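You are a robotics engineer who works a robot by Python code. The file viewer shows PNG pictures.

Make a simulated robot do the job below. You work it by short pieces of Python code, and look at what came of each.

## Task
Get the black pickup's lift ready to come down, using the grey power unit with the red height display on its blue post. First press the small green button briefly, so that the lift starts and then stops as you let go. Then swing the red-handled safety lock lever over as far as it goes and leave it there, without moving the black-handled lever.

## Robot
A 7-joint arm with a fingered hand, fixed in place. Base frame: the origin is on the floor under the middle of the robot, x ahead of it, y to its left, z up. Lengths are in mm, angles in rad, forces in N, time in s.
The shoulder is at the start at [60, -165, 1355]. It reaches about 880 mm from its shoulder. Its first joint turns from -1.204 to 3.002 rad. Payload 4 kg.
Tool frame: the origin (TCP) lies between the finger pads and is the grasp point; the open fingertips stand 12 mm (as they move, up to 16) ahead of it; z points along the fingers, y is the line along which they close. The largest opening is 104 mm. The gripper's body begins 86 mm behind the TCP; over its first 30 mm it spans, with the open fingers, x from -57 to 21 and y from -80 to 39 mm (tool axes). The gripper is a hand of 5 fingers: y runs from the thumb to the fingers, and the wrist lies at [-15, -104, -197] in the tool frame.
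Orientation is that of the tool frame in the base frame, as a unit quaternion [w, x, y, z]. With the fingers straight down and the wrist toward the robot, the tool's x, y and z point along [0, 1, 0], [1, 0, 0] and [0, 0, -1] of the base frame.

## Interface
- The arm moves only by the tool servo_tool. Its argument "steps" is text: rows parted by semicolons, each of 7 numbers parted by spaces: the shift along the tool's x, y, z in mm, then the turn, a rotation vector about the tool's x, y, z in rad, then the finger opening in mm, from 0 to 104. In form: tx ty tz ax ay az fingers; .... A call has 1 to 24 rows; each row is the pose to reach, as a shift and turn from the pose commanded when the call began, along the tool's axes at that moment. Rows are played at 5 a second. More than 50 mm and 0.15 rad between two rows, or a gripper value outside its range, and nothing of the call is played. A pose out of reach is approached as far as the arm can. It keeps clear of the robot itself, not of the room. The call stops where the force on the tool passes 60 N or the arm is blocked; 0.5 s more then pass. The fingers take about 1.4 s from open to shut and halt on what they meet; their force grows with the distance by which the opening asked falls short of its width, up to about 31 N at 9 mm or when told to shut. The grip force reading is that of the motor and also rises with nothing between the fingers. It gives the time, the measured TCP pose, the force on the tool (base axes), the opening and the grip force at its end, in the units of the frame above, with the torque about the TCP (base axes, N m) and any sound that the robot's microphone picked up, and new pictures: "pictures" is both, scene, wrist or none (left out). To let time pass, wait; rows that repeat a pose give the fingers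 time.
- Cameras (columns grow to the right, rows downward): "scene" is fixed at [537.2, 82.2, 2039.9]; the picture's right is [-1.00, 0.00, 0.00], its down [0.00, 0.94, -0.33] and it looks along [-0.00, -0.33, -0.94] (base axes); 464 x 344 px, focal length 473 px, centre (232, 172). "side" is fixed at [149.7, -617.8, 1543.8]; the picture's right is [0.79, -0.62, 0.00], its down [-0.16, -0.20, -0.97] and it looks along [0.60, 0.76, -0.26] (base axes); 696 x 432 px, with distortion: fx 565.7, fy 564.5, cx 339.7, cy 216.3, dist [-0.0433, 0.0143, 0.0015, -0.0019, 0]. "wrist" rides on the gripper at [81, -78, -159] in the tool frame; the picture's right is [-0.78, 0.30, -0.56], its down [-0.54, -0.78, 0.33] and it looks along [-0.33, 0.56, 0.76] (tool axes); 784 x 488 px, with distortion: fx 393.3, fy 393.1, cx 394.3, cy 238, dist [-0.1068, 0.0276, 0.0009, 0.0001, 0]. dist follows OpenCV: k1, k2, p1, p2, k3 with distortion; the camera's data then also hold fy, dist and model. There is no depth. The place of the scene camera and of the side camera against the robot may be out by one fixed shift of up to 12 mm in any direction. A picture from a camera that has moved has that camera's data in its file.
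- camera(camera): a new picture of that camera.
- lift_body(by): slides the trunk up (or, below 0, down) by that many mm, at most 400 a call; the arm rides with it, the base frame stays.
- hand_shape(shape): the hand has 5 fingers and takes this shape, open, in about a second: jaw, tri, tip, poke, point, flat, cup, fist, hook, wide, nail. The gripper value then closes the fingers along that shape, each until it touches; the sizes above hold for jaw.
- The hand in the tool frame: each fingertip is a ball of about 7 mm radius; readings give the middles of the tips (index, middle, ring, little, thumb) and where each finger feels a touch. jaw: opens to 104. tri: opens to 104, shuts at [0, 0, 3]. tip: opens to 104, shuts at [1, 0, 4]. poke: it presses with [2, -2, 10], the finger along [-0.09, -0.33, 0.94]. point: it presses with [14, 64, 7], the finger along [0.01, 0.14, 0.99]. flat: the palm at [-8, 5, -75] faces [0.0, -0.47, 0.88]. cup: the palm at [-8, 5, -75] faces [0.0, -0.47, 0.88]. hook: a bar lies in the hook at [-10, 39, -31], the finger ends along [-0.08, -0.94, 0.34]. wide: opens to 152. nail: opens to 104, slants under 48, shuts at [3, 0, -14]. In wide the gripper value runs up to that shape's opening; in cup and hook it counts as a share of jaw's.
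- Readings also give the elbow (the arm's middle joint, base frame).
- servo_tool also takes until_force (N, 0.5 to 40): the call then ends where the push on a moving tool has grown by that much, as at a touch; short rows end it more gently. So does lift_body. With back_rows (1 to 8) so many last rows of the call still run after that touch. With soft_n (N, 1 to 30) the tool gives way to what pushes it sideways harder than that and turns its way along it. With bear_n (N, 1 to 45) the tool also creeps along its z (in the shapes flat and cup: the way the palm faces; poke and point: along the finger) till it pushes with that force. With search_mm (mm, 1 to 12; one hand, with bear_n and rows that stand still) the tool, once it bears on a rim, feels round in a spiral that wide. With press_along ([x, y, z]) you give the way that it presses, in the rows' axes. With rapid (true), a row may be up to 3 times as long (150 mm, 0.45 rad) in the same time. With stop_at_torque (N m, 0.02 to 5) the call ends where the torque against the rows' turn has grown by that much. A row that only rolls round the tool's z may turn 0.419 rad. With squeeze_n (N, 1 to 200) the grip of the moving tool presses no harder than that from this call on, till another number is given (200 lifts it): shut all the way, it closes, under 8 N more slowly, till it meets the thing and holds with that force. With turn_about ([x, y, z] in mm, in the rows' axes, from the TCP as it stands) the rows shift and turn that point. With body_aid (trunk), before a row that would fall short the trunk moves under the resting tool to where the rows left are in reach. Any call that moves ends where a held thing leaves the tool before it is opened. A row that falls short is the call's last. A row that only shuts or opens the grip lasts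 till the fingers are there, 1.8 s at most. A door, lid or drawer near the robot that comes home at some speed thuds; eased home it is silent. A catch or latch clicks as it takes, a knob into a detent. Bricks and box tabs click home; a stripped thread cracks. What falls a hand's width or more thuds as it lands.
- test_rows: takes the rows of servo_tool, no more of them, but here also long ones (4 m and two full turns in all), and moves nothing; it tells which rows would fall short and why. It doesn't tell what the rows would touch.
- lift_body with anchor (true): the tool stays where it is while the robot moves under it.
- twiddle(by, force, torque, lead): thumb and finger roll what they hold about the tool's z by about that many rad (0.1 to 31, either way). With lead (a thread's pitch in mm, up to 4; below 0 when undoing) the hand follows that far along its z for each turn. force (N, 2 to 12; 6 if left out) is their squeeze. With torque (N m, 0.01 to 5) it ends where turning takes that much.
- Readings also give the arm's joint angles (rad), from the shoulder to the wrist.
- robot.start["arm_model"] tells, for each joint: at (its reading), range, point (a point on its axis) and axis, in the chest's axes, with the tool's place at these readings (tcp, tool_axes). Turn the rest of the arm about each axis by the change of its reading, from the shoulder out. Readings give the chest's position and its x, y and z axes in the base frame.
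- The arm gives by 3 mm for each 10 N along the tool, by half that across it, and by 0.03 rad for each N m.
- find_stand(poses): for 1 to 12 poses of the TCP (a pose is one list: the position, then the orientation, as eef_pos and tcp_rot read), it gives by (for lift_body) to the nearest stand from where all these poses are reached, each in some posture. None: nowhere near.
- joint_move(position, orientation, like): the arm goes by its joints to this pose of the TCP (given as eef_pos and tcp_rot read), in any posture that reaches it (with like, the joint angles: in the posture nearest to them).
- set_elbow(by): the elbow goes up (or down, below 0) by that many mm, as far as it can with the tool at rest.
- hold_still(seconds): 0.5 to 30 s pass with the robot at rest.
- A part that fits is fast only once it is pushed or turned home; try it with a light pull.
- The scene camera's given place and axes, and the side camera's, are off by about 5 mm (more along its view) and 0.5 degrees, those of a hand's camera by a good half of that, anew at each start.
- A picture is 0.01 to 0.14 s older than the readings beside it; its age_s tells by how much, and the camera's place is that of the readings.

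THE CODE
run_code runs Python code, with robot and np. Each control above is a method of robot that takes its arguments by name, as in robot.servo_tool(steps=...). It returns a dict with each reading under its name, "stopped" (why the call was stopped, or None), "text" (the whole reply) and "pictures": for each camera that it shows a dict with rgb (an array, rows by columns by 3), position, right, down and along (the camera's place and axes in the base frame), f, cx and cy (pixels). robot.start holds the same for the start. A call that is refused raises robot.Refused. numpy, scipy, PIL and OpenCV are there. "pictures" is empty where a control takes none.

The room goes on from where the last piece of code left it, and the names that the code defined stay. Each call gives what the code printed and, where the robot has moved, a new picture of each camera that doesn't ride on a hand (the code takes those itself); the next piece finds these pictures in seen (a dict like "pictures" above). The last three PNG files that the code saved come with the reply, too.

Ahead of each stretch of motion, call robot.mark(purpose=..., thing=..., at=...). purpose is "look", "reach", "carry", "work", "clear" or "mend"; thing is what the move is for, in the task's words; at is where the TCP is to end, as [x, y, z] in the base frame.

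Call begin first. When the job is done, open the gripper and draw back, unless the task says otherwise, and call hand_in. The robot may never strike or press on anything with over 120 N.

Request:
begin()

```text
The code runs in /workdir/runs/start0.
clock: 0.0
eef_pos: [447.1, 70.9, 1428.1]
tcp_rot: [-0.001, 0.708, 0.707, 0.0]
ft_force: [0.8, 0.0, -0.6]
moment: [0.0, 0.0, -0.04]
gripper_width: 103.5
grip_force: 0.1
shape: jaw
fingertips: [[6.4, 58.4, 3.3], [-10.7, 59.0, 3.0], [-27.3, 59.6, -0.2], [-42.4, 56.3, -19.3], [0.5, -59.5, 1.8]]
joint angles: [2.34, 0.333, -1.571, 1.775, -1.449, 1.587, -1.698]
elbow: [293.5, -259.9, 1584.6]
trunk travel left (down, up): [-850.0, 60.0]
chest position: [3.5, -1.5, 1355.8]
chest axes: [[1.0, -0.0002, -0.0023], [0.0002, 1.0, 0.0013], [0.0023, -0.0013, 1.0]]
at 0 s; pictures: scene, side
```

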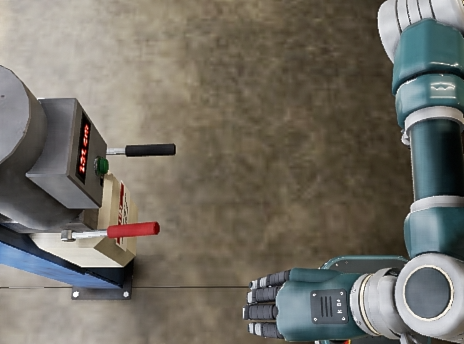

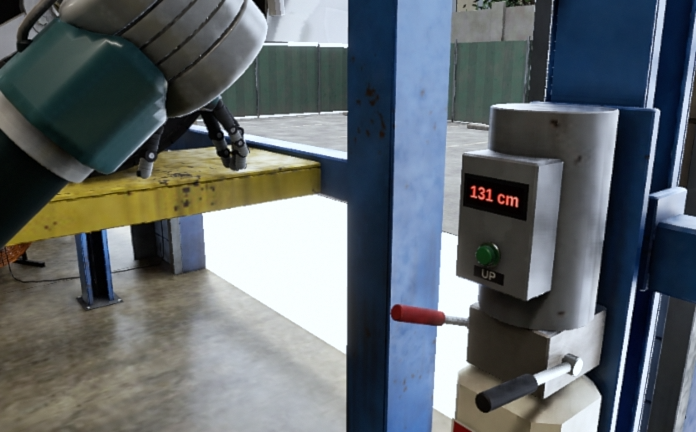

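```python
import numpy as np, cv2
from PIL import Image
s=robot.start
print(s.keys())
for k,v in s.items():
    if k not in('pictures','text'): print(k,v)
for n,p in s['pictures'].items():
    print(n,{k:v for k,v in p.items() if k!='rgb'})
def crop(p,box,scale,name):
    im=Image.fromarray(np.asarray(p['rgb']).astype(np.uint8)).crop(box)
    im=im.resize((im.width*scale,im.height*scale),Image.BICUBIC); im.save(name)
crop(s['pictures']['scene'],(0,60,200,310),5,'a.png')
crop(s['pictures']['side'],(370,130,630,432),4,'b.png')
w=robot.camera(camera='wrist')
print(w['text'])
p=w['pictures']['wrist']; print({k:v for k,v in p.items() if k!='rgb'})
Image.fromarray(p['rgb']).save('c.png')
```

```text
dict_keys(['stopped', 'text', 'clock', 'eef_pos', 'tcp_rot', 'ft_force', 'moment', 'gripper_width', 'grip_force', 'shape', 'fingertips', 'joint angles', 'elbow', 'trunk travel left (down, up)', 'chest position', 'chest axes', 'pictures', 'arm_model'])
stopped None
clock 0.0
eef_pos [447.1, 70.9, 1428.1]
tcp_rot [-0.001, 0.708, 0.707, 0.0]
ft_force [0.8, 0.0, -0.6]
moment [0.0, 0.0, -0.04]
gripper_width 103.5
grip_force 0.1
shape jaw
fingertips [[6.4, 58.4, 3.3], [-10.7, 59.0, 3.0], [-27.3, 59.6, -0.2], [-42.4, 56.3, -19.3], [0.5, -59.5, 1.8]]
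joint angles [2.34, 0.333, -1.571, 1.775, -1.449, 1.587, -1.698]
elbow [293.5, -259.9, 1584.6]
trunk travel left (down, up) [-850.0, 60.0]
chest position [3.5, -1.5, 1355.8]
chest axes [[1.0, -0.0002, -0.0023], [0.0002, 1.0, 0.0013], [0.0023, -0.0013, 1.0]]
arm_model {'at': [2.34066, 0.33423, -1.57132, 1.77517, -1.44845, 1.5865, -1.69838], 'range': [[-1.15192, 2.96706], [-0.40143, 2.56563], [-2.56563, 2.56563], [0.03491, 2.51327], [-2.86234, 2.86234], [-2.00713, 2.00713], [-3.00197, 3.00197]], 'point': [[56.9, -93.2, 0.2], [56.9, -163.2, 0.3], [126.0, -196.6, 67.5], [291.7, -255.5, 229.0], [315.5, -156.6, 252.0], [335.7, 59.2, 271.2], [368.9, 59.2, 227.4]], 'axis': [[0.0, -1.0, 0.0013], [0.6977, -0.0009, -0.7164], [0.6768, -0.3271, 0.6595], [-0.6976, 0.0014, 0.7165], [0.093, 0.9917, 0.0887], [-0.7902, 0.1277, -0.5994], [0.6042, -0.0013, -0.7968]], 'slides': [False, False, False, False, False, False, False], 'tcp': [440.8, 74.0, 74.3], 'tool_axes': [[0.0012, 1.0, -0.0008], [1.0, -0.0012, 0.003], [0.003, -0.0008, -1.0]]}
scene {'position': array([ 537.2,   82.2, 2039.9]), 'right': array([-1.    ,  0.0035,  0.    ]), 'down': array([ 0.0033,  0.9447, -0.3279]), 'along': array([-0.0011, -0.3279, -0.9447]), 'f': 472.6, 'cx': 232.0, 'cy': 172.0, 'age_s': 0.095}
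wrist {'position': array([ 369.7,  150.3, 1586. ]), 'right': array([ 0.2959, -0.7769,  0.5558]), 'down': array([-0.7773, -0.534 , -0.3326]), 'along': array([ 0.5552, -0.3336, -0.7619]), 'f': 393.3, 'cx': 394.3, 'cy': 238.0, 'fy': 393.1, 'dist': array([-1.068e-01,  2.760e-02,  9.000e-04,  1.000e-04,  0.000e+00]), 'model': 'radial', 'age_s': 0.125}
side {'position': array([ 149.7, -617.8, 1543.8]), 'right': array([ 0.7861, -0.6181,  0.    ]), 'down': array([-0.1589, -0.2021, -0.9664]), 'along': array([ 0.5974,  0.7596, -0.2571]), 'f': 565.7, 'cx': 339.7, 'cy': 216.3, 'fy': 564.5, 'dist': array([-0.0433,  0.0143,  0.0015, -0.0019,  0.    ]), 'model': 'radial', 'age_s': 0.101}
taken
{'position': array([ 369.7,  150.3, 1586. ]), 'right': array([ 0.2959, -0.7769,  0.5558]), 'down': array([-0.7773, -0.534 , -0.3326]), 'along': array([ 0.5552, -0.3336, -0.7619]), 'f': 393.3, 'cx': 394.3, 'cy': 238.0, 'fy': 393.1, 'dist': array([-1.068e-01,  2.760e-02,  9.000e-04,  1.000e-04,  0.000e+00]), 'model': 'radial', 'age_s': 0.125}
at 0 s; pictures: a.png, b.png, c.png
```

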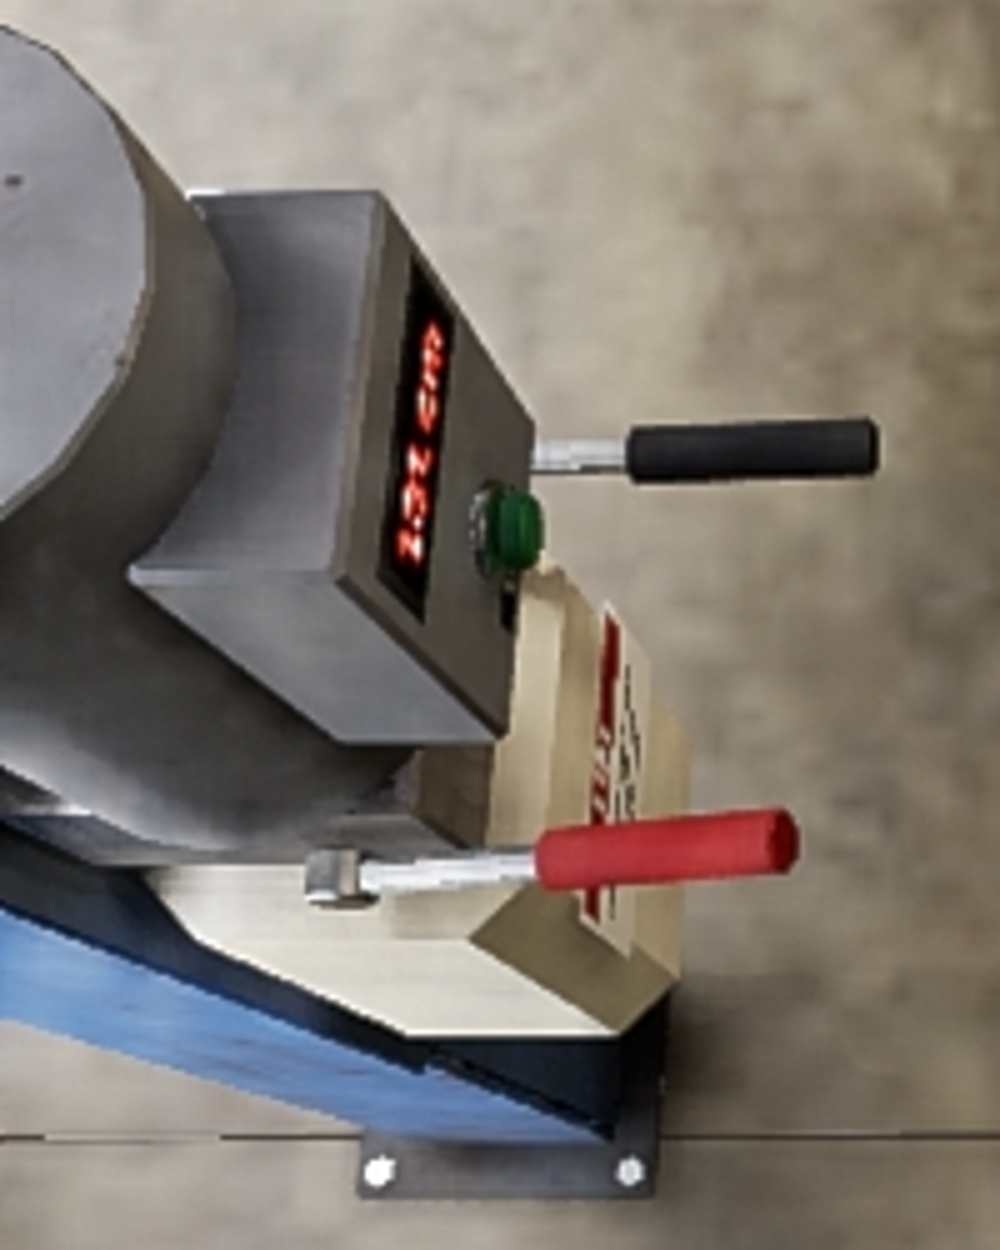

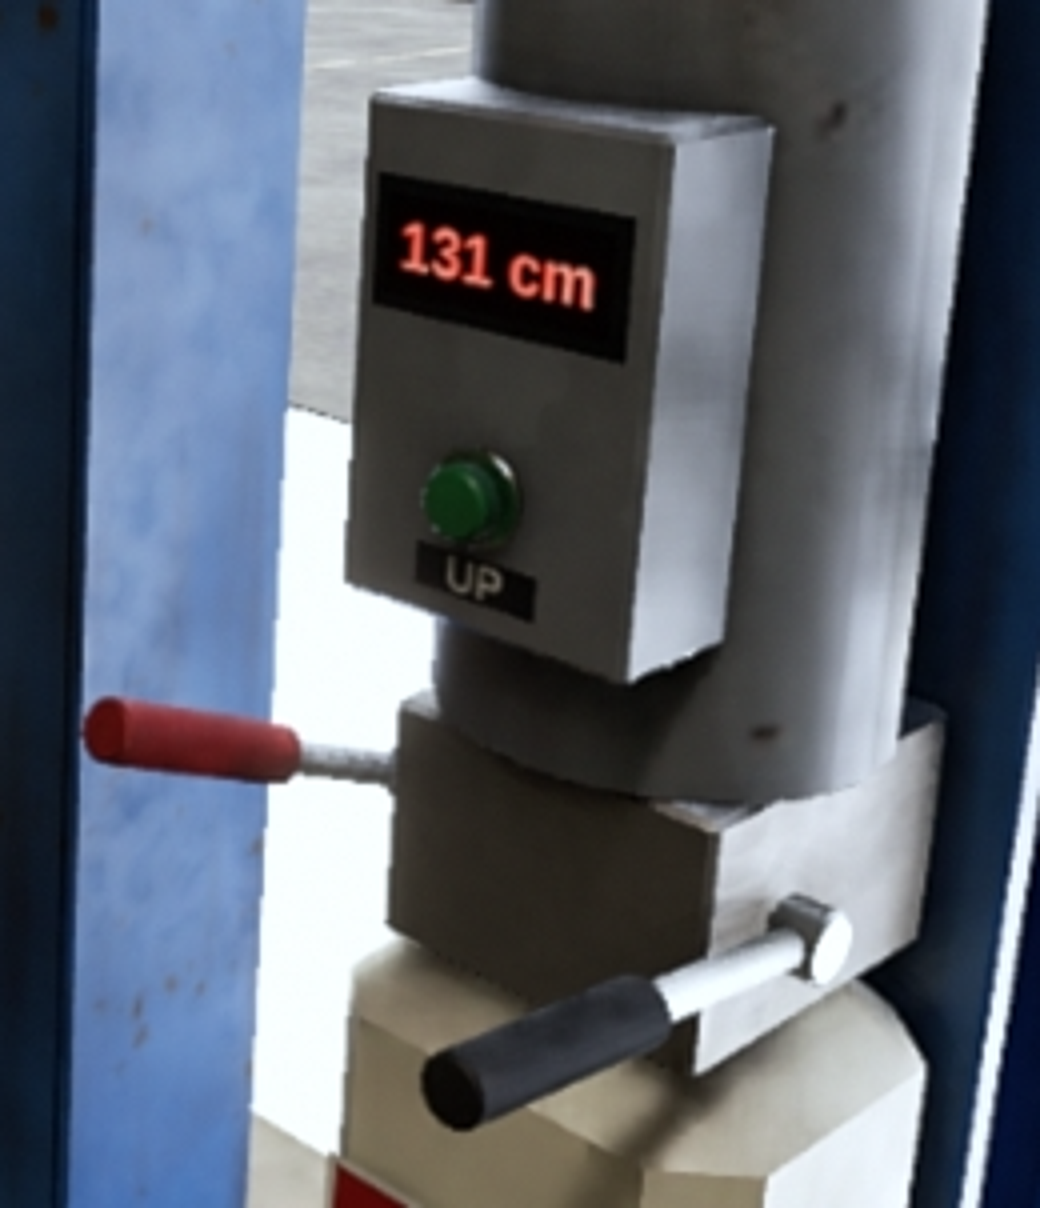

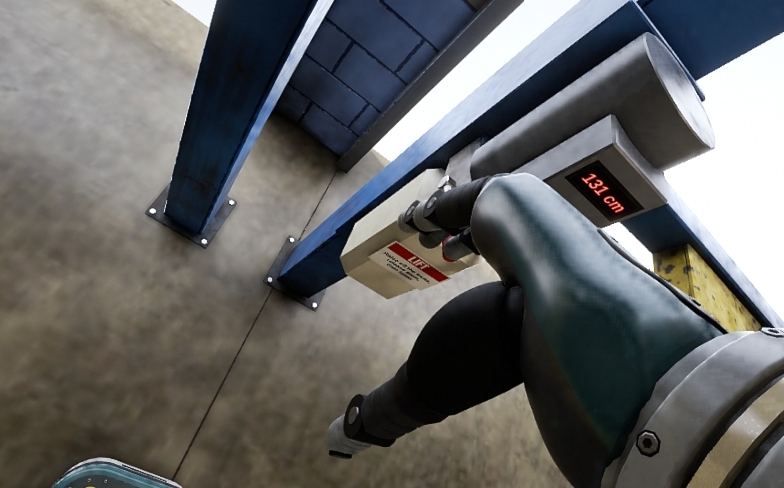

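```python
from scipy.spatial.transform import Rotation as Rot
def ray(p,uv):
    K=np.array([[p['f'],0,p['cx']],[0,p.get('fy',p['f']),p['cy']],[0,0,1.]])
    d=np.array(p.get('dist',np.zeros(5)),float)
    x,y=cv2.undistortPoints(np.array([[uv]],float),K,d)[0,0]
    v=x*np.array(p['right'])+y*np.array(p['down'])+np.array(p['along'])
    return np.array(p['position'],float),v/np.linalg.norm(v)
def tri(obs):
    A=np.zeros((3,3));b=np.zeros(3);rs=[]
    for p,uv in obs:
        o,v=ray(p,uv);M=np.eye(3)-np.outer(v,v);A+=M;b+=M@o;rs.append((o,M))
    X=np.linalg.solve(A,b)
    return X,[round(float(np.linalg.norm(M@(X-o))),1) for o,M in rs]
def proj(p,X):
    X=np.atleast_2d(np.array(X,float))-p['position']
    c=np.stack([X@p['right'],X@p['down'],X@p['along']],1)
    K=np.array([[p['f'],0,p['cx']],[0,p.get('fy',p['f']),p['cy']],[0,0,1.]])
    d=np.array(p.get('dist',np.zeros(5)),float)
    return cv2.projectPoints(c,np.zeros(3),np.zeros(3),K,d)[0][:,0]
SC=s['pictures']['scene'];SD=s['pictures']['side'];W0=s['pictures']['wrist']
a=lambda u,v:(u/5-0.5,v/5+60-0.5)
b=lambda u,v:(u/4+370-0.5,v/4+130-0.5)
pts={'btn':(a(534,530),b(453,500)),
'redtip':(a(788,840),b(105,730)),
'redbase':(a(542,860),b(285,755)),
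'blktip':(a(872,447),b(452,1087)),
'blkbase':(a(632,452),b(645,1005)),
'boxTL':(a(338,578),b(372,97)),
'boxTR':(a(378,192),b(672,145)),
'boxBL':(a(503,738),b(347,580)),
'boxBR':(a(535,425),b(630,683)),
'dispTL':(a(379,575),b(381,172)),
'dispTR':(a(413,255),b(636,217)),
'dispBL':(a(423,625),b(374,303)),
'dispBR':(a(455,315),b(626,364)),
}
P={}
for k,(u,v) in pts.items():
    X,e=tri([(SC,u),(SD,v)]);P[k]=X;print(k,X.round(1),e,proj(W0,X).round(1))
crop(W0,(360,80,720,320),3,'c.png')
```

```text
btn [ 740.4 -181.  1304.9] [5.1, 5.1] [[548.1 225.2]]
redtip [ 665.5  -97.2 1212.9] [5.5, 5.5] [[447.9 257.5]]
redbase [ 761.7  -97.5 1175.9] [6.2, 6.2] [[445.9 215. ]]
blktip [ 647.5 -266.5 1164.3] [5.8, 5.8] [[502.7 330.7]]
blkbase [ 745.2 -267.9 1155.5] [5.9, 5.9] [[507.6 281. ]]
boxTL [ 757.7 -122.2 1430.6] [4.2, 4.2] [[608.5 145.1]]
boxTR [ 759.  -238.7 1430.6] [4.9, 4.9] [[661.3 203.3]]
boxBL [ 758.5 -123.6 1255.1] [5.1, 5.1] [[494.7 206. ]]
boxBR [ 758.7 -240.5 1254.1] [3.8, 3.8] [[545.6 248.8]]
dispTL [ 754.7 -130.9 1406.3] [4.8, 4.8] [[593.7 161.6]]
dispTR [ 755.2 -230.6 1407.1] [4.6, 4.6] [[639.8 209.1]]
dispBL [ 755.7 -130.7 1360.1] [5.0, 5.0] [[560.2 178.1]]
dispBR [ 755.5 -232.2 1360.7] [5.5, 5.5] [[606.8 222.8]]
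at 0 s; pictures: c.png
```

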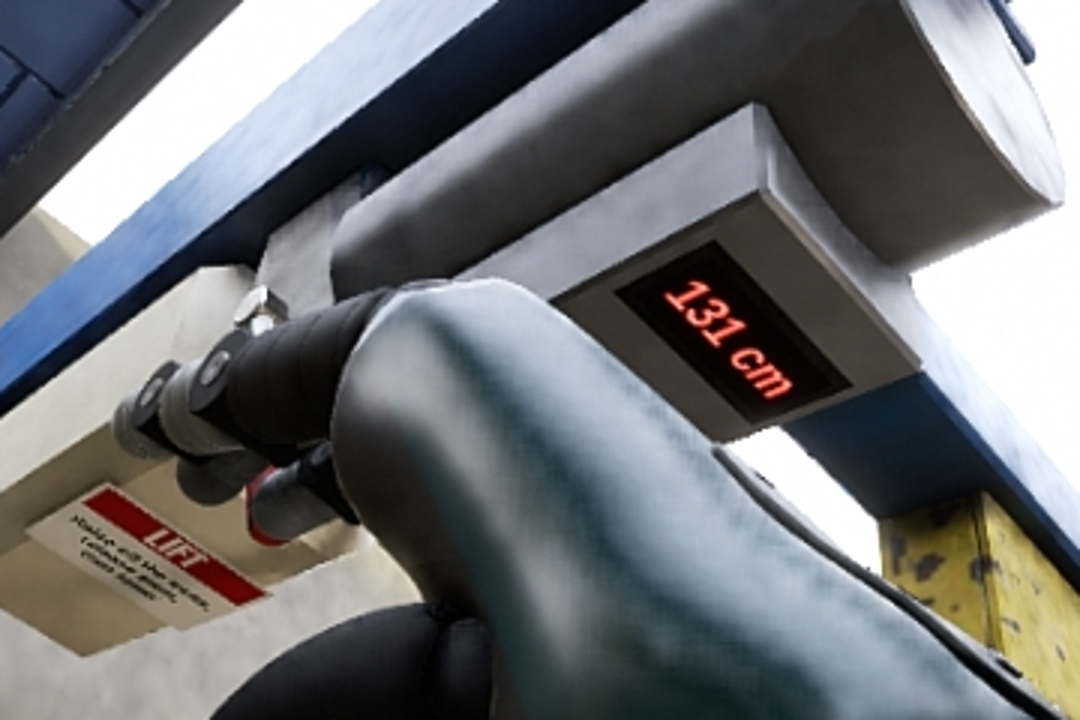

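```python
from scipy.optimize import least_squares
def q2R(q): return Rot.from_quat([q[1],q[2],q[3],q[0]]).as_matrix()
def R2q(R):
    q=Rot.from_matrix(R).as_quat(); return [q[3],q[0],q[1],q[2]]
R0=q2R(s['tcp_rot']);T0=np.array(s['eef_pos'])
tips=np.array(s['fingertips'])@R0.T+T0
print(tips.round(1)); print(proj(SD,tips).round(1)); print(proj(SC,tips).round(1)); print(proj(W0,tips).round(1))
def overlay(p,X,box,scale,name):
    im=Image.fromarray(np.asarray(p['rgb']).astype(np.uint8)).crop(box)
    im=np.array(im.resize((im.width*scale,im.height*scale),Image.BICUBIC))
    for uv in proj(p,X):
        c=(int(round((uv[0]+.5-box[0])*scale)),int(round((uv[1]+.5-box[1])*scale)))
        cv2.drawMarker(im,c,(255,255,0),cv2.MARKER_CROSS,10,1)
    Image.fromarray(im).save(name)
overlay(SD,tips,(110,90,280,200),6,'a.png')
crop(SC,(40,190,160,310),8,'b.png')
crop(W0,(250,130,490,330),5,'c.png')
```

```text
[[ 505.5   77.2 1424.7]
 [ 506.1   60.1 1425. ]
 [ 506.7   43.5 1428.2]
 [ 503.4   28.4 1447.3]
 [ 387.6   71.5 1426.4]]
[[229.9 156.5]
 [236.2 157.8]
 [242.5 156.9]
 [245.3 143.9]
 [146.1 165. ]]
[[257.7 331.7]
 [256.9 317.2]
 [256.3 303.2]
 [259.5 289.3]
 [353.2 326.4]]
[[407.2 215.2]
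 [430.3 230.6]
 [454.8 243.2]
 [495.5 251. ]
 [340.5 435. ]]
at 0 s; pictures: a.png, b.png, c.png
```

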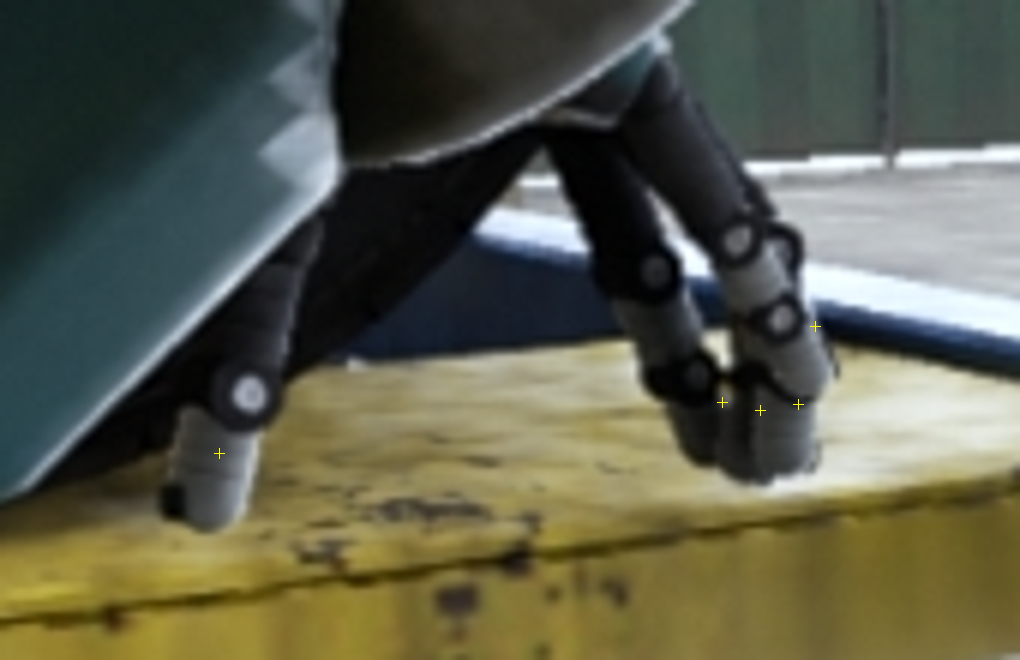

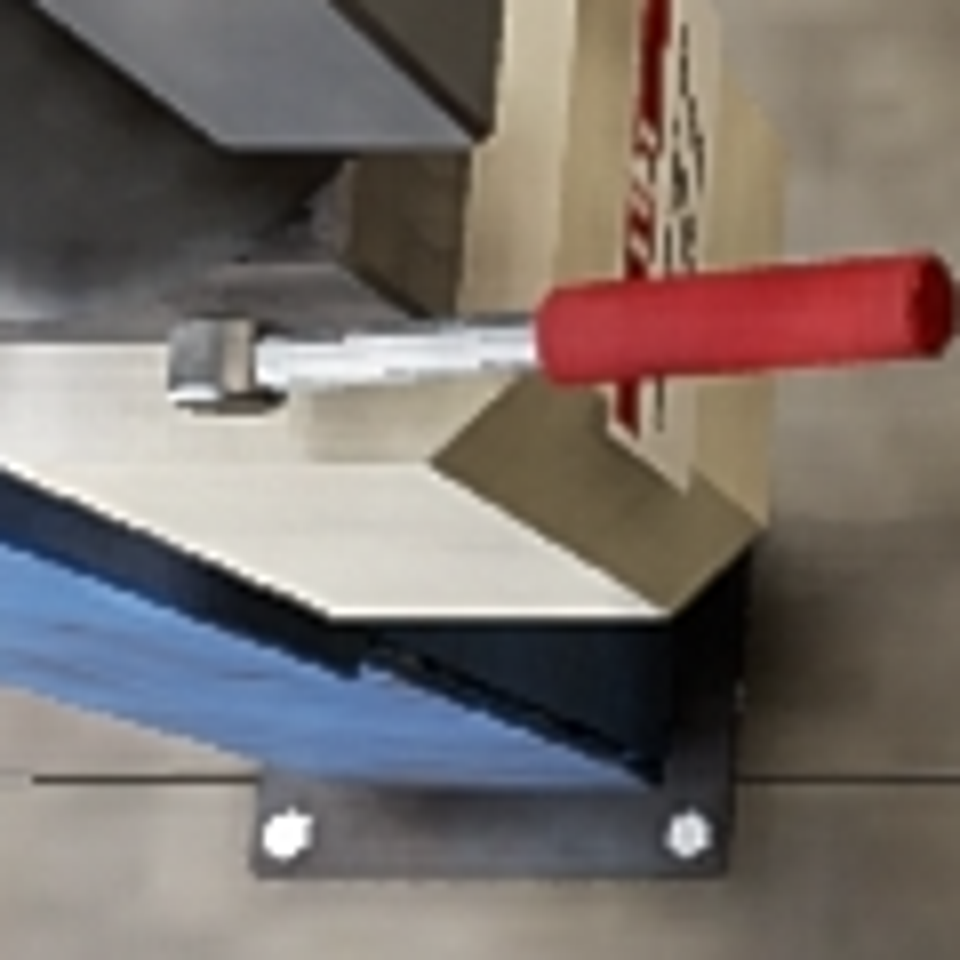

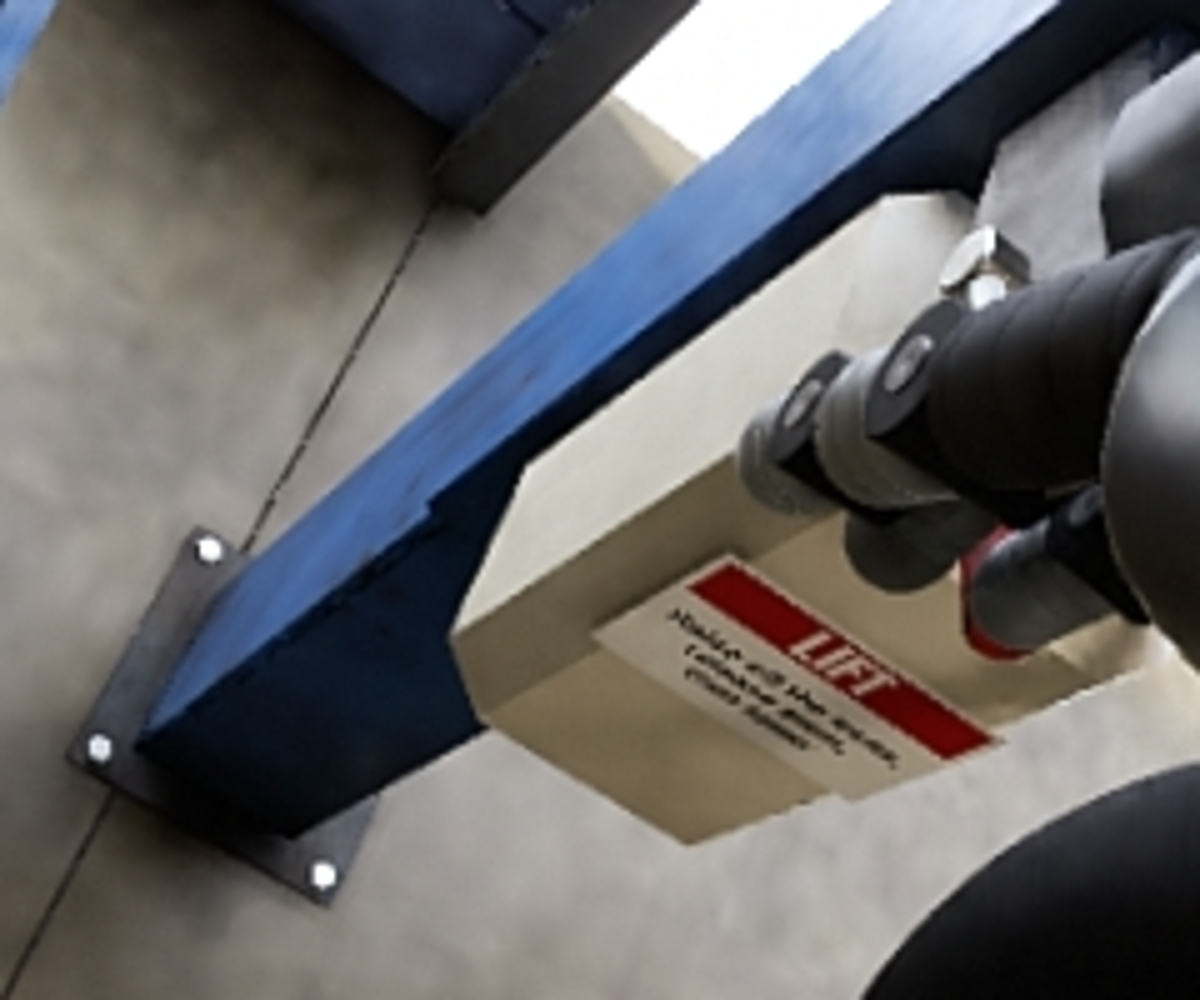

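```python
c3=lambda u,v:(u/3+360-0.5,v/3+80-0.5)
c5=lambda u,v:(u/5+250-0.5,v/5+130-0.5)
a8=lambda u,v:(u/8+40-0.5,v/8+190-0.5)
b6=lambda u,v:(u/6+110-0.5,v/6+90-0.5)
CAM={'SC':SC,'SD':SD,'W0':W0}
OBS={k:{'SC':u,'SD':v} for k,(u,v) in pts.items()}
OBS['boxTL']['W0']=c3(763,192);OBS['boxTR']['W0']=c3(920,368)
OBS['dispTL']['W0']=c3(714,239);OBS['dispTR']['W0']=c3(852,385);OBS['dispBL']['W0']=c3(613,292);OBS['dispBR']['W0']=c3(750,425)
OBS['bolt1']={'SC':a8(287,835),'W0':c5(209,549)}
OBS['bolt2']={'SC':a8(689,835),'W0':c5(100,747)}
OBS['tank1']={'SC':a8(331,618),'W0':c5(527,466)}
OBS['tank2']={'SC':a8(670,618),'W0':c5(450,635)}
OBS['tank3']={'SC':a8(768,524),'W0':c5(480,720)}
OBS['lab1']={'SC':a8(688,494),'W0':c5(591,634)}
OBS['lab2']={'SC':a8(608,432),'W0':c5(728,552)}
OBS['hubface']={'SC':a8(226,398),'W0':c5(966,258)}
KNOWN=[('SD',tips[4],b6(212,497)),('SD',tips[0],b6(700,440)),('SD',tips[2],b6(785,448)),('SD',tips[3],b6(797,368)),
 ('SC',tips[0],(255,329)),('SC',tips[1],(249,313))][:4]
def adj(p,dt,dr):
    R=Rot.from_rotvec(dr).as_matrix();q=dict(p)
    q['position']=p['position']+dt
    for k in('right','down','along'): q[k]=R@p[k]
    return q
def bundle(CAM,OBS,KNOWN,toolR):
    names=list(OBS)
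    X0=np.array([tri([(CAM[c],uv) for c,uv in OBS[k].items()])[0] for k in names])
    def cams(x):
        sh=x[0:3];C={}
        C['SC']=adj(CAM['SC'],sh+x[3:6],x[6:9]);C['SD']=adj(CAM['SD'],sh+x[9:12],x[12:15])
        for c in CAM:
            if c[0]=='W': C[c]=adj(CAM[c],toolR[c]@x[15:18],toolR[c]@x[18:21])
        return C
    def f(x):
        C=cams(x);X=x[21:].reshape(-1,3);r=[]
        for i,k in enumerate(names):
            for c,uv in OBS[k].items(): r+=list((proj(C[c],X[i])[0]-uv)/0.7)
        for c,Xk,uv in KNOWN: r+=list((proj(C[c],Xk)[0]-uv)/2.0)
        r+=list(x[0:3]/6)+list(x[3:6]/3.5)+list(x[6:9]/0.006)+list(x[9:12]/3.5)+list(x[12:15]/0.006)+list(x[15:18]/2)+list(x[18:21]/0.0035)
        return np.array(r)
    o=least_squares(f,np.r_[np.zeros(21),X0.ravel()],x_scale='jac')
    return cams(o.x),dict(zip(names,o.x[21:].reshape(-1,3))),o
toolR={'W0':R0}
C,P,o=bundle(CAM,OBS,KNOWN,toolR)
np.set_printoptions(suppress=True,precision=3,linewidth=150)
print(o.cost,o.x[:21])
for k in P: print(k,P[k].round(1),{c:(proj(C[c],P[k])[0]-uv).round(1).tolist() for c,uv in OBS[k].items()})
def onplane(p,uv,ax,val):
    o_,v=ray(p,uv);return o_+v*(val-o_[ax])/v[ax]
print('tank corner',onplane(C['SC'],a8(430,463),1,P['tank2'][1]))
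d=P['redtip']-P['redbase'];print(np.degrees(np.arctan2(d[2],-d[0])))
d=P['blktip']-P['blkbase'];print(np.degrees(np.arctan2(d[2],-d[0])))
```

```text
6.992472095032366 [ 0.045 -0.547  5.662 -1.338  0.169  0.468  0.005  0.004  0.001  1.353 -0.355  1.458  0.001 -0.002 -0.002 -0.041  0.305 -0.542 -0.001 -0.001  0.001]
btn [ 739.2 -180.3 1312.1] {'SC': [-0.0, -0.0], 'SD': [-0.0, 0.0]}
redtip [ 664.6  -96.  1220.6] {'SC': [0.1, 0.1], 'SD': [0.1, -0.0]}
redbase [ 760.4  -96.2 1183.5] {'SC': [0.3, 0.3], 'SD': [0.3, -0.1]}
blktip [ 646.3 -264.9 1171.4] {'SC': [0.3, 0.3], 'SD': [0.2, -0.1]}
blkbase [ 743.7 -266.5 1162.6] {'SC': [0.1, 0.2], 'SD': [0.1, -0.1]}
boxTL [ 756.2 -122.5 1438. ] {'SC': [0.1, -0.6], 'SD': [-0.3, 0.0], 'W0': [-0.3, -0.3]}
boxTR [ 757.5 -238.6 1437.6] {'SC': [0.1, -0.0], 'SD': [0.1, -0.3], 'W0': [-0.3, 0.1]}
boxBL [ 757.3 -122.8 1262.6] {'SC': [-0.1, -0.1], 'SD': [-0.1, 0.0]}
boxBR [ 757.5 -239.9 1261.3] {'SC': [-0.7, -0.9], 'SD': [-0.7, 0.3]}
dispTL [ 753.8 -130.4 1413.3] {'SC': [-0.2, 0.2], 'SD': [-0.0, 0.1], 'W0': [0.2, 0.1]}
dispTR [ 754.  -230.2 1413.8] {'SC': [-0.1, 0.0], 'SD': [-0.1, 0.1], 'W0': [0.1, 0.0]}
dispBL [ 754.2 -130.4 1367.3] {'SC': [0.3, -0.1], 'SD': [0.1, 0.1], 'W0': [0.0, -0.3]}
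dispBR [ 754.6 -231.3 1367.2] {'SC': [-0.0, 0.6], 'SD': [0.3, -0.0], 'W0': [0.3, 0.2]}
bolt1 [1163.1  -70.7   68.3] {'SC': [-0.1, 0.2], 'W0': [0.1, 0.2]}
bolt2 [958.3 -70.3  72.7] {'SC': [-0.0, 0.1], 'W0': [0.1, 0.1]}
tank1 [931.  -87.2 776. ] {'SC': [0.1, -0.3], 'W0': [-0.2, -0.2]}
tank2 [816.1 -84.7 788.5] {'SC': [0.0, -0.0], 'W0': [-0.0, -0.0]}
tank3 [ 785.7 -115.4  788.9] {'SC': [0.0, -0.0], 'W0': [-0.0, -0.0]}
lab1 [ 786.9 -106.   906.8] {'SC': [0.0, -0.1], 'W0': [-0.0, -0.1]}
lab2 [ 787.  -105.7 1011.6] {'SC': [0.0, -0.0], 'W0': [-0.0, -0.0]}
hubface [ 844.1  -87.8 1153.3] {'SC': [-0.1, 0.2], 'W0': [0.2, 0.2]}
tank corner [ 814.174  -84.688 1083.972]
21.158044291982034
5.155625625310741
at 0 s; pictures: none, as the robot has not moved
```

```python
AM=s['arm_model'];qa=np.array(AM['at']);rng=np.array(AM['range'])
chest=np.array(s['chest position']);CA=np.array(s['chest axes']).T
def fk(q,dz=0):
    R=np.eye(3);t=np.zeros(3);J=[]
    for i in range(7):
        ax=np.array(AM['axis'][i]);pt=np.array(AM['point'][i])
        J.append(R@pt+t)
        Ri=Rot.from_rotvec(ax/np.linalg.norm(ax)*(q[i]-qa[i])).as_matrix()
        t=R@(pt-Ri@pt)+t;R=R@Ri
    p=R@np.array(AM['tcp'])+t;Rt=R@np.array(AM['tool_axes']).T
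    off=chest+np.array([0,0,dz])
    return CA@p+off,CA@Rt,np.array(J)@CA.T+off
print(fk(qa))
def ik(p,R,q0,dz=0,w=0.5):
    def f(q):
        pp,RR,_=fk(q,dz)
        return np.r_[pp-p,300*Rot.from_matrix(RR@R.T).as_rotvec(),w*(q-q0)]
    o=least_squares(f,np.clip(q0,rng[:,0]+.06,rng[:,1]-.06),bounds=(rng[:,0]+.05,rng[:,1]-.05))
    return o.x,np.linalg.norm(o.fun[:6])
def ori(pitch,yaw=0,roll=0):
    # tool z pitched down by pitch from +x, palm down at roll 0; roll about base x, then yaw
    B=np.array([[0,0,1],[1,0,0],[0,1,0.]])
    return Rot.from_euler('z',yaw,degrees=True).as_matrix()@Rot.from_euler('x',roll,degrees=True).as_matrix()@Rot.from_euler('y',pitch,degrees=True).as_matrix()@B
print(ori(90).round(2))
TIP=np.array([14,64,7.])
for pitch in(15,30,40):
  for yaw in(0,15):
    for roll in(0,-30,-60):
        R=ori(pitch,yaw,roll);p=P['btn']-R@TIP
        q=qa.copy()
        for u in np.linspace(0,1,8)[1:]:
            Ru=Rot.from_rotvec(u*Rot.from_matrix(R@R0.T).as_rotvec()).as_matrix()@R0
            q,e=ik(T0+(p-T0)*u,Ru,q)
        print(pitch,yaw,roll,q.round(2),round(e,1),fk(q)[2][3].round(0),fk(q)[2][5].round(0))
```

```text
(array([ 444.486,   72.315, 1429.182]), array([[ 0.001,  1.   ,  0.001],
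       [ 1.   , -0.001,  0.   ],
       [ 0.   ,  0.001, -1.   ]]), array([[  60.382,  -94.712, 1355.748],
       [  60.368, -164.712, 1355.757],
       [ 129.616, -198.213, 1422.755],
       [ 295.676, -257.356, 1583.797],
       [ 319.548, -158.491, 1606.871],
       [ 339.836,   57.28 , 1626.305],
       [ 372.935,   57.331, 1582.428]]))
[[ 0.  1.  0.]
 [ 1.  0.  0.]
 [ 0.  0. -1.]]
15 0 0 [ 2.12  0.3  -2.52  1.74 -2.81  1.44 -0.75] 158.7 [ 348. -255. 1514.] [ 504.  -67. 1306.]
15 0 -30 [ 0.67  0.86 -0.5   1.65 -2.81  0.11 -2.95] 63.6 [ 215. -416. 1186.] [ 506. -312. 1272.]
15 0 -60 [ 1.4   1.12 -1.35  1.67 -2.81  0.14 -2.95] 71.7 [ 223. -463. 1331.] [ 508. -317. 1351.]
15 15 0 [ 0.49  0.54 -0.27  1.59 -2.74 -0.03 -2.89] 0.0 [ 215. -336. 1106.] [ 514. -271. 1202.]
15 15 -30 [ 0.72  0.86 -0.62  1.5  -2.81 -0.2  -2.95] 7.3 [ 224. -415. 1192.] [ 529. -326. 1236.]
15 15 -60 [ 1.41  1.08 -1.45  1.43 -2.81 -0.32 -2.95] 44.6 [ 237. -455. 1330.] [ 545. -365. 1321.]
30 0 0 [ 2.26  0.54 -2.52  1.82 -2.81  1.05 -0.98] 107.6 [ 301. -328. 1532.] [ 495. -139. 1361.]
30 0 -30 [ 0.73  0.84 -0.49  1.82 -2.81  0.58 -2.95] 50.7 [ 229. -412. 1193.] [ 484. -270. 1324.]
30 0 -60 [ 1.43  1.07 -1.33  1.83 -2.81  0.62 -2.95] 58.9 [ 238. -454. 1335.] [ 486. -255. 1375.]
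30 15 0 [ 0.59  0.75 -0.41  1.74 -2.81  0.33 -2.59] 0.0 [ 217. -391. 1155.] [ 494. -276. 1268.]
30 15 -30 [ 0.74  0.91 -0.61  1.72 -2.81  0.25 -2.91] 0.0 [ 219. -427. 1207.] [ 499. -293. 1289.]
30 15 -60 [ 1.45  1.12 -1.43  1.68 -2.81  0.17 -2.95] 34.5 [ 225. -462. 1338.] [ 507. -311. 1349.]
40 0 0 [ 0.58  0.41 -0.09  1.86 -2.81  0.88 -2.95] 31.3 [ 247. -299. 1105.] [ 478. -243. 1320.]
40 0 -30 [ 0.82  0.8  -0.53  1.86 -2.81  0.88 -2.95] 41.4 [ 251. -401. 1201.] [ 480. -239. 1357.]
40 0 -60 [ 1.45  0.99 -1.31  1.87 -2.81  0.92 -2.95] 49.7 [ 262. -439. 1336.] [ 482. -212. 1389.]
40 15 0 [ 0.94  1.01 -0.86  1.78 -2.81  0.45 -2.22] 0.0 [ 225. -444. 1252.] [ 491. -277. 1314.]
40 15 -30 [ 0.96  1.   -0.85  1.79 -2.81  0.5  -2.74] 0.0 [ 229. -443. 1255.] [ 490. -272. 1328.]
40 15 -60 [ 1.46  1.09 -1.4   1.79 -2.81  0.48 -2.95] 25.6 [ 233. -458. 1340.] [ 492. -270. 1364.]
at 0 s; pictures: none, as the robot has not moved
```

```python
BC=np.array([14,63,0.])
HUB=np.array([844,-96,1151.5])
def lev(th,r): return HUB+r*np.array([-np.cos(np.radians(th)),0,np.sin(np.radians(th))])
print(lev(21.1,192),lev(21.1,90))
def hand_pts():
    g=[[x,y,z] for x in(-58,-17,27) for y in(-52,0,41) for z in(-129,-70,-12)]
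    g+=[[x,y,z] for x in(-57,21) for y in(-80,39) for z in(-86,-116)]
    g+=[[14,64,7],[14,60,-20],[81,-78,-140],[106,-78,-159],[81,-103,-159],[-15,-104,-197]]
    return np.array(g,float)
HP=hand_pts()
def segd(X,a_,b_):
    u=np.clip((X-a_)@(b_-a_)/np.sum((b_-a_)**2),0,1);return np.linalg.norm(X-(a_+u[:,None]*(b_-a_)),axis=1)
def boxd(X,lo,hi): return np.linalg.norm(np.maximum(0,np.maximum(np.array(lo)-X,X-np.array(hi))),axis=1)
def clear(p,R):
    X=HP@R.T+p
    return [round(float(v)) for v in(segd(X,HUB,P['redtip']).min()-13,segd(X,np.array([844,-266,1153.]),P['blktip']).min()-13,boxd(X,[754,-240,1260],[900,-120,1440]).min())]
for pitch,yaw in((20,0),(20,10),(25,10)):
    R=ori(pitch,yaw);p=P['btn']-np.array([7+55,0,0])-R@BC
    for seed in([0.7,0.6,-0.6,1.9,-0.8,-0.4,-0.5],[1.0,0.8,-0.9,1.9,-0.8,-0.6,-0.9],[0.5,0.3,-0.3,1.9,-1.0,-0.3,0]):
        q,e=ik(p,R,np.array(seed));J=fk(q)[2]
        print(pitch,yaw,p.round(0),q.round(2),round(e,1),J[3].round(0),J[5].round(0))
    print(robot.find_stand(poses=[list(p)+R2q(R)])['text'])
R=ori(20,5);p=P['btn']-np.array([7+55,0,0])-R@BC
q1,e=ik(p,R,np.array([0.8,0.7,-0.7,1.9,-0.8,-0.5,-0.7]));print(q1)
for u in np.linspace(0,1,11):
    pp,RR,J=fk(qa+(q1-qa)*u);print(round(u,1),pp.round(0),RR[:,2].round(2),J[3].round(0),J[5].round(0),clear(pp,RR))
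q=q1
for th,pt in((21,35),(0,20),(-20,5),(-40,-10)):
    q,e=ik(lev(th,172),ori(pt,5),q);J=fk(q)[2];print(th,q.round(2),round(e,1),J[3].round(0),J[5].round(0))
```

```text
[ 664.873  -96.    1220.619] [ 760.034  -96.    1183.9  ]
20 0 [ 656. -194. 1253.] [ 0.28  0.22 -0.02  1.97 -0.08 -0.38  0.29] 0.0 [ 171. -239. 1042.] [ 435. -209. 1222.]
20 0 [ 656. -194. 1253.] [ 0.28  0.17  0.02  1.97  0.04 -0.38  0.13] 0.0 [ 172. -222. 1039.] [ 435. -209. 1222.]
20 0 [ 656. -194. 1253.] [ 0.28  0.32 -0.1   1.96 -0.26 -0.39  0.56] 0.0 [ 170. -269. 1051.] [ 435. -209. 1222.]
by: 0.0
20 10 [ 658. -198. 1253.] [ 0.3   0.48 -0.11  1.91  0.15 -0.26  0.39] 0.0 [ 168. -321. 1073.] [ 443. -251. 1222.]
20 10 [ 658. -198. 1253.] [ 0.29  0.44 -0.07  1.91  0.29 -0.27  0.21] 0.0 [ 169. -308. 1066.] [ 443. -251. 1222.]
20 10 [ 658. -198. 1253.] [ 0.31  0.56 -0.17  1.91 -0.1  -0.26  0.7 ] 0.0 [ 168. -342. 1085.] [ 443. -251. 1222.]
by: 0.0
25 10 [ 653. -199. 1255.] [ 0.32  0.53 -0.12  1.96  0.21 -0.4   0.38] 0.0 [ 172. -335. 1082.] [ 436. -252. 1244.]
25 10 [ 653. -199. 1255.] [ 0.31  0.47 -0.07  1.96  0.32 -0.42  0.22] 0.0 [ 173. -317. 1073.] [ 436. -252. 1244.]
25 10 [ 653. -199. 1255.] [ 0.34  0.63 -0.2   1.96  0.03 -0.39  0.65] 0.0 [ 171. -361. 1100.] [ 436. -252. 1244.]
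by: 0.0
[ 0.284  0.325 -0.039  1.942  0.11  -0.333  0.246]
0.0 [ 444.   72. 1429.] [ 0.  0. -1.] [ 296. -257. 1584.] [ 340.   57. 1626.] [292, 407, 300]
0.1 [ 394.  148. 1404.] [-0.31  0.35 -0.88] [ 336. -257. 1534.] [ 356.   55. 1603.] [325, 453, 334]
0.2 [ 343.  201. 1424.] [-0.59  0.61 -0.54] [ 365. -258. 1476.] [ 374.   45. 1581.] [349, 474, 379]
0.3 [ 316.  222. 1477.] [-0.69  0.72 -0.04] [ 382. -258. 1414.] [ 395.   28. 1557.] [380, 503, 406]
0.4 [ 329.  210. 1541.] [-0.56  0.69  0.46] [ 387. -260. 1350.] [ 417.    5. 1529.] [395, 490, 360]
0.5 [ 382.  169. 1590.] [-0.22  0.55  0.8 ] [ 379. -261. 1286.] [ 440.  -25. 1494.] [339, 439, 290]
0.6 [ 461.  105. 1602.] [0.22 0.36 0.91] [ 359. -263. 1224.] [ 459.  -60. 1451.] [258, 381, 238]
0.7 [ 547.   29. 1567.] [0.63 0.18 0.76] [ 326. -265. 1168.] [ 472.  -99. 1400.] [187, 308, 223]
0.8 [ 618.  -51. 1489.] [0.9  0.06 0.42] [ 282. -267. 1119.] [ 474. -141. 1342.] [149, 255, 134]
0.9 [ 657. -128. 1378.] [1.   0.03 0.02] [ 230. -270. 1080.] [ 463. -185. 1282.] [91, 162, 96]
1.0 [ 657. -196. 1253.] [ 0.94  0.08 -0.34] [ 170. -273. 1052.] [ 438. -230. 1222.] [72, 27, 70]
21 [ 0.41  0.09 -0.18  1.88 -0.08 -0.67  0.22] 0.0 [ 212. -193. 1052.] [ 464. -130. 1241.]
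0 [ 0.2  -0.01 -0.09  1.73 -0.15 -0.06  0.16] 0.0 [ 148. -160. 1027.] [ 453. -130. 1121.]
-20 [ 0.24 -0.06 -0.03  1.32 -0.13  0.58  0.08] 0.0 [ 160. -143. 1031.] [ 479. -129. 1006.]
-40 [ 0.67 -0.06  0.01  0.29 -0.08  1.43  0.02] 0.0 [ 287. -144. 1103.] [ 538. -126.  904.]
at 0 s; pictures: scene, side
```

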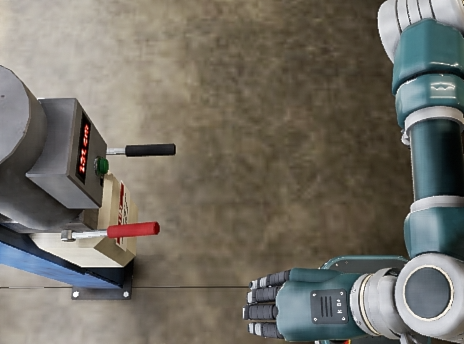

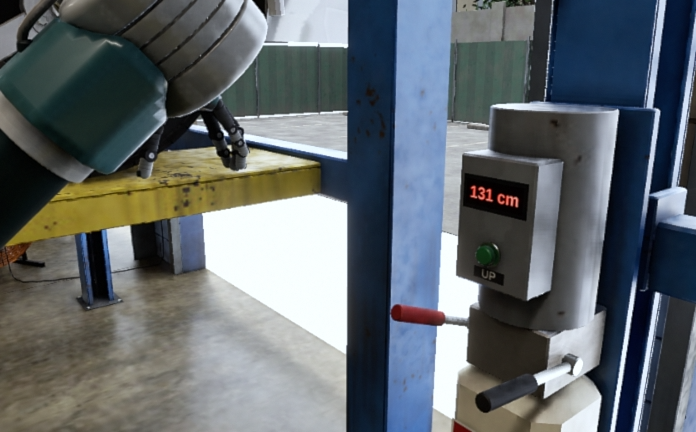

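```python
def rows_from(poses,p0,Rb,g):
    out=[]
    for i,(p,R) in enumerate(poses):
        gi=g[i] if hasattr(g,'__len__') else g
        t=Rb.T@(np.array(p)-p0);r=Rot.from_matrix(Rb.T@R).as_rotvec()
        out.append(' '.join(f'{v:.2f}' for v in t)+' '+' '.join(f'{v:.4f}' for v in r)+f' {gi:.1f}')
    return '; '.join(out)
def slerp(Ra,Rb,u): return Rot.from_rotvec(u*Rot.from_matrix(Rb@Ra.T).as_rotvec()).as_matrix()@Ra
def line(pa,Ra,pb,Rb,n): return [(pa+(pb-pa)*u,slerp(Ra,Rb,u)) for u in np.linspace(0,1,n+1)[1:]]
for pitch,yaw,roll in((20,0,0),(20,10,0),(20,20,0),(30,15,0),(30,25,0),(20,15,-20),(20,15,20)):
    R=ori(pitch,yaw,roll);p=P['btn']-np.array([7+55,0,0])-R@BC
    r=robot.test_rows(steps=rows_from(line(T0,R0,p,R,12),T0,R0,104))
    print(pitch,yaw,roll,{k:v for k,v in r.items() if k!='pictures'})
```

```text
20 0 0 {'stopped': None, 'text': 'would fall short: row 8, 9, 10, 11, 12 (row 8: joint 5 at its end (1 is at the shoulder); short by 8.0 mm and 0.017 rad; another posture of the arm reaches the last pose; with body_aid the robot looks for a place from which the rows are in reach)\nfingertips at the last pose, as now bent (base frame): [[677.0, -188.0, 1307.0], [678.0, -205.0, 1307.0], [675.0, -222.0, 1308.0], [656.0, -237.0, 1313.0], [636.0, -194.0, 1197.0]]', 'would fall short': 'row 8, 9, 10, 11, 12 (row 8: joint 5 at its end (1 is at the shoulder); short by 8.0 mm and 0.017 rad; another posture of the arm reaches the last pose; with body_aid the robot looks for a place from which the rows are in reach)', 'fingertips at the last pose, as now bent (base frame)': [[677.0, -188.0, 1307.0], [678.0, -205.0, 1307.0], [675.0, -222.0, 1308.0], [656.0, -237.0, 1313.0], [636.0, -194.0, 1197.0]]}
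20 10 0 {'stopped': None, 'text': 'would fall short: row 8, 9, 10, 11, 12 (row 8: joint 5 at its end (1 is at the shoulder); short by 16.0 mm and 0.052 rad; another posture of the arm reaches the last pose; with body_aid the robot looks for a place from which the rows are in reach)\nfingertips at the last pose, as now bent (base frame): [[678.0, -187.0, 1306.0], [683.0, -204.0, 1307.0], [682.0, -221.0, 1308.0], [666.0, -239.0, 1313.0], [639.0, -200.0, 1197.0]]', 'would fall short': 'row 8, 9, 10, 11, 12 (row 8: joint 5 at its end (1 is at the shoulder); short by 16.0 mm and 0.052 rad; another posture of the arm reaches the last pose; with body_aid the robot looks for a place from which the rows are in reach)', 'fingertips at the last pose, as now bent (base frame)': [[678.0, -187.0, 1306.0], [683.0, -204.0, 1307.0], [682.0, -221.0, 1308.0], [666.0, -239.0, 1313.0], [639.0, -200.0, 1197.0]]}
20 20 0 {'stopped': None, 'text': 'every row is in reach\nfingertips at the last pose, as now bent (base frame): [[680.0, -187.0, 1306.0], [687.0, -202.0, 1307.0], [689.0, -220.0, 1308.0], [677.0, -240.0, 1313.0], [643.0, -206.0, 1197.0]]', 'every row is in reach': '', 'fingertips at the last pose, as now bent (base frame)': [[680.0, -187.0, 1306.0], [687.0, -202.0, 1307.0], [689.0, -220.0, 1308.0], [677.0, -240.0, 1313.0], [643.0, -206.0, 1197.0]]}
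30 15 0 {'stopped': None, 'text': 'every row is in reach\nfingertips at the last pose, as now bent (base frame): [[678.0, -187.0, 1306.0], [684.0, -203.0, 1307.0], [685.0, -221.0, 1309.0], [672.0, -240.0, 1317.0], [622.0, -209.0, 1206.0]]', 'every row is in reach': '', 'fingertips at the last pose, as now bent (base frame)': [[678.0, -187.0, 1306.0], [684.0, -203.0, 1307.0], [685.0, -221.0, 1309.0], [672.0, -240.0, 1317.0], [622.0, -209.0, 1206.0]]}
30 25 0 {'stopped': None, 'text': 'every row is in reach\nfingertips at the last pose, as now bent (base frame): [[679.0, -187.0, 1306.0], [688.0, -202.0, 1307.0], [692.0, -219.0, 1309.0], [682.0, -240.0, 1317.0], [628.0, -217.0, 1206.0]]', 'every row is in reach': '', 'fingertips at the last pose, as now bent (base frame)': [[679.0, -187.0, 1306.0], [688.0, -202.0, 1307.0], [692.0, -219.0, 1309.0], [682.0, -240.0, 1317.0], [628.0, -217.0, 1206.0]]}
20 15 -20 {'stopped': None, 'text': 'every row is in reach\nfingertips at the last pose, as now bent (base frame): [[679.0, -188.0, 1310.0], [685.0, -203.0, 1316.0], [685.0, -219.0, 1323.0], [670.0, -236.0, 1333.0], [651.0, -241.0, 1209.0]]', 'every row is in reach': '', 'fingertips at the last pose, as now bent (base frame)': [[679.0, -188.0, 1310.0], [685.0, -203.0, 1316.0], [685.0, -219.0, 1323.0], [670.0, -236.0, 1333.0], [651.0, -241.0, 1209.0]]}
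20 15 20 {'stopped': None, 'text': 'would fall short: row 8, 9, 10, 11, 12 (row 8: joint 5 at its end (1 is at the shoulder); short by 13.0 mm and 0.035 rad; another posture of the arm reaches the last pose; with body_aid the robot looks for a place from which the rows are in reach)\nfingertips at the last pose, as now bent (base frame): [[678.0, -185.0, 1304.0], [684.0, -200.0, 1299.0], [685.0, -217.0, 1294.0], [671.0, -237.0, 1294.0], [631.0, -165.0, 1199.0]]', 'would fall short': 'row 8, 9, 10, 11, 12 (row 8: joint 5 at its end (1 is at the shoulder); short by 13.0 mm and 0.035 rad; another posture of the arm reaches the last pose; with body_aid the robot looks for a place from which the rows are in reach)', 'fingertips at the last pose, as now bent (base frame)': [[678.0, -185.0, 1304.0], [684.0, -200.0, 1299.0], [685.0, -217.0, 1294.0], [671.0, -237.0, 1294.0], [631.0, -165.0, 1199.0]]}
at 0 s; pictures: scene, side
```

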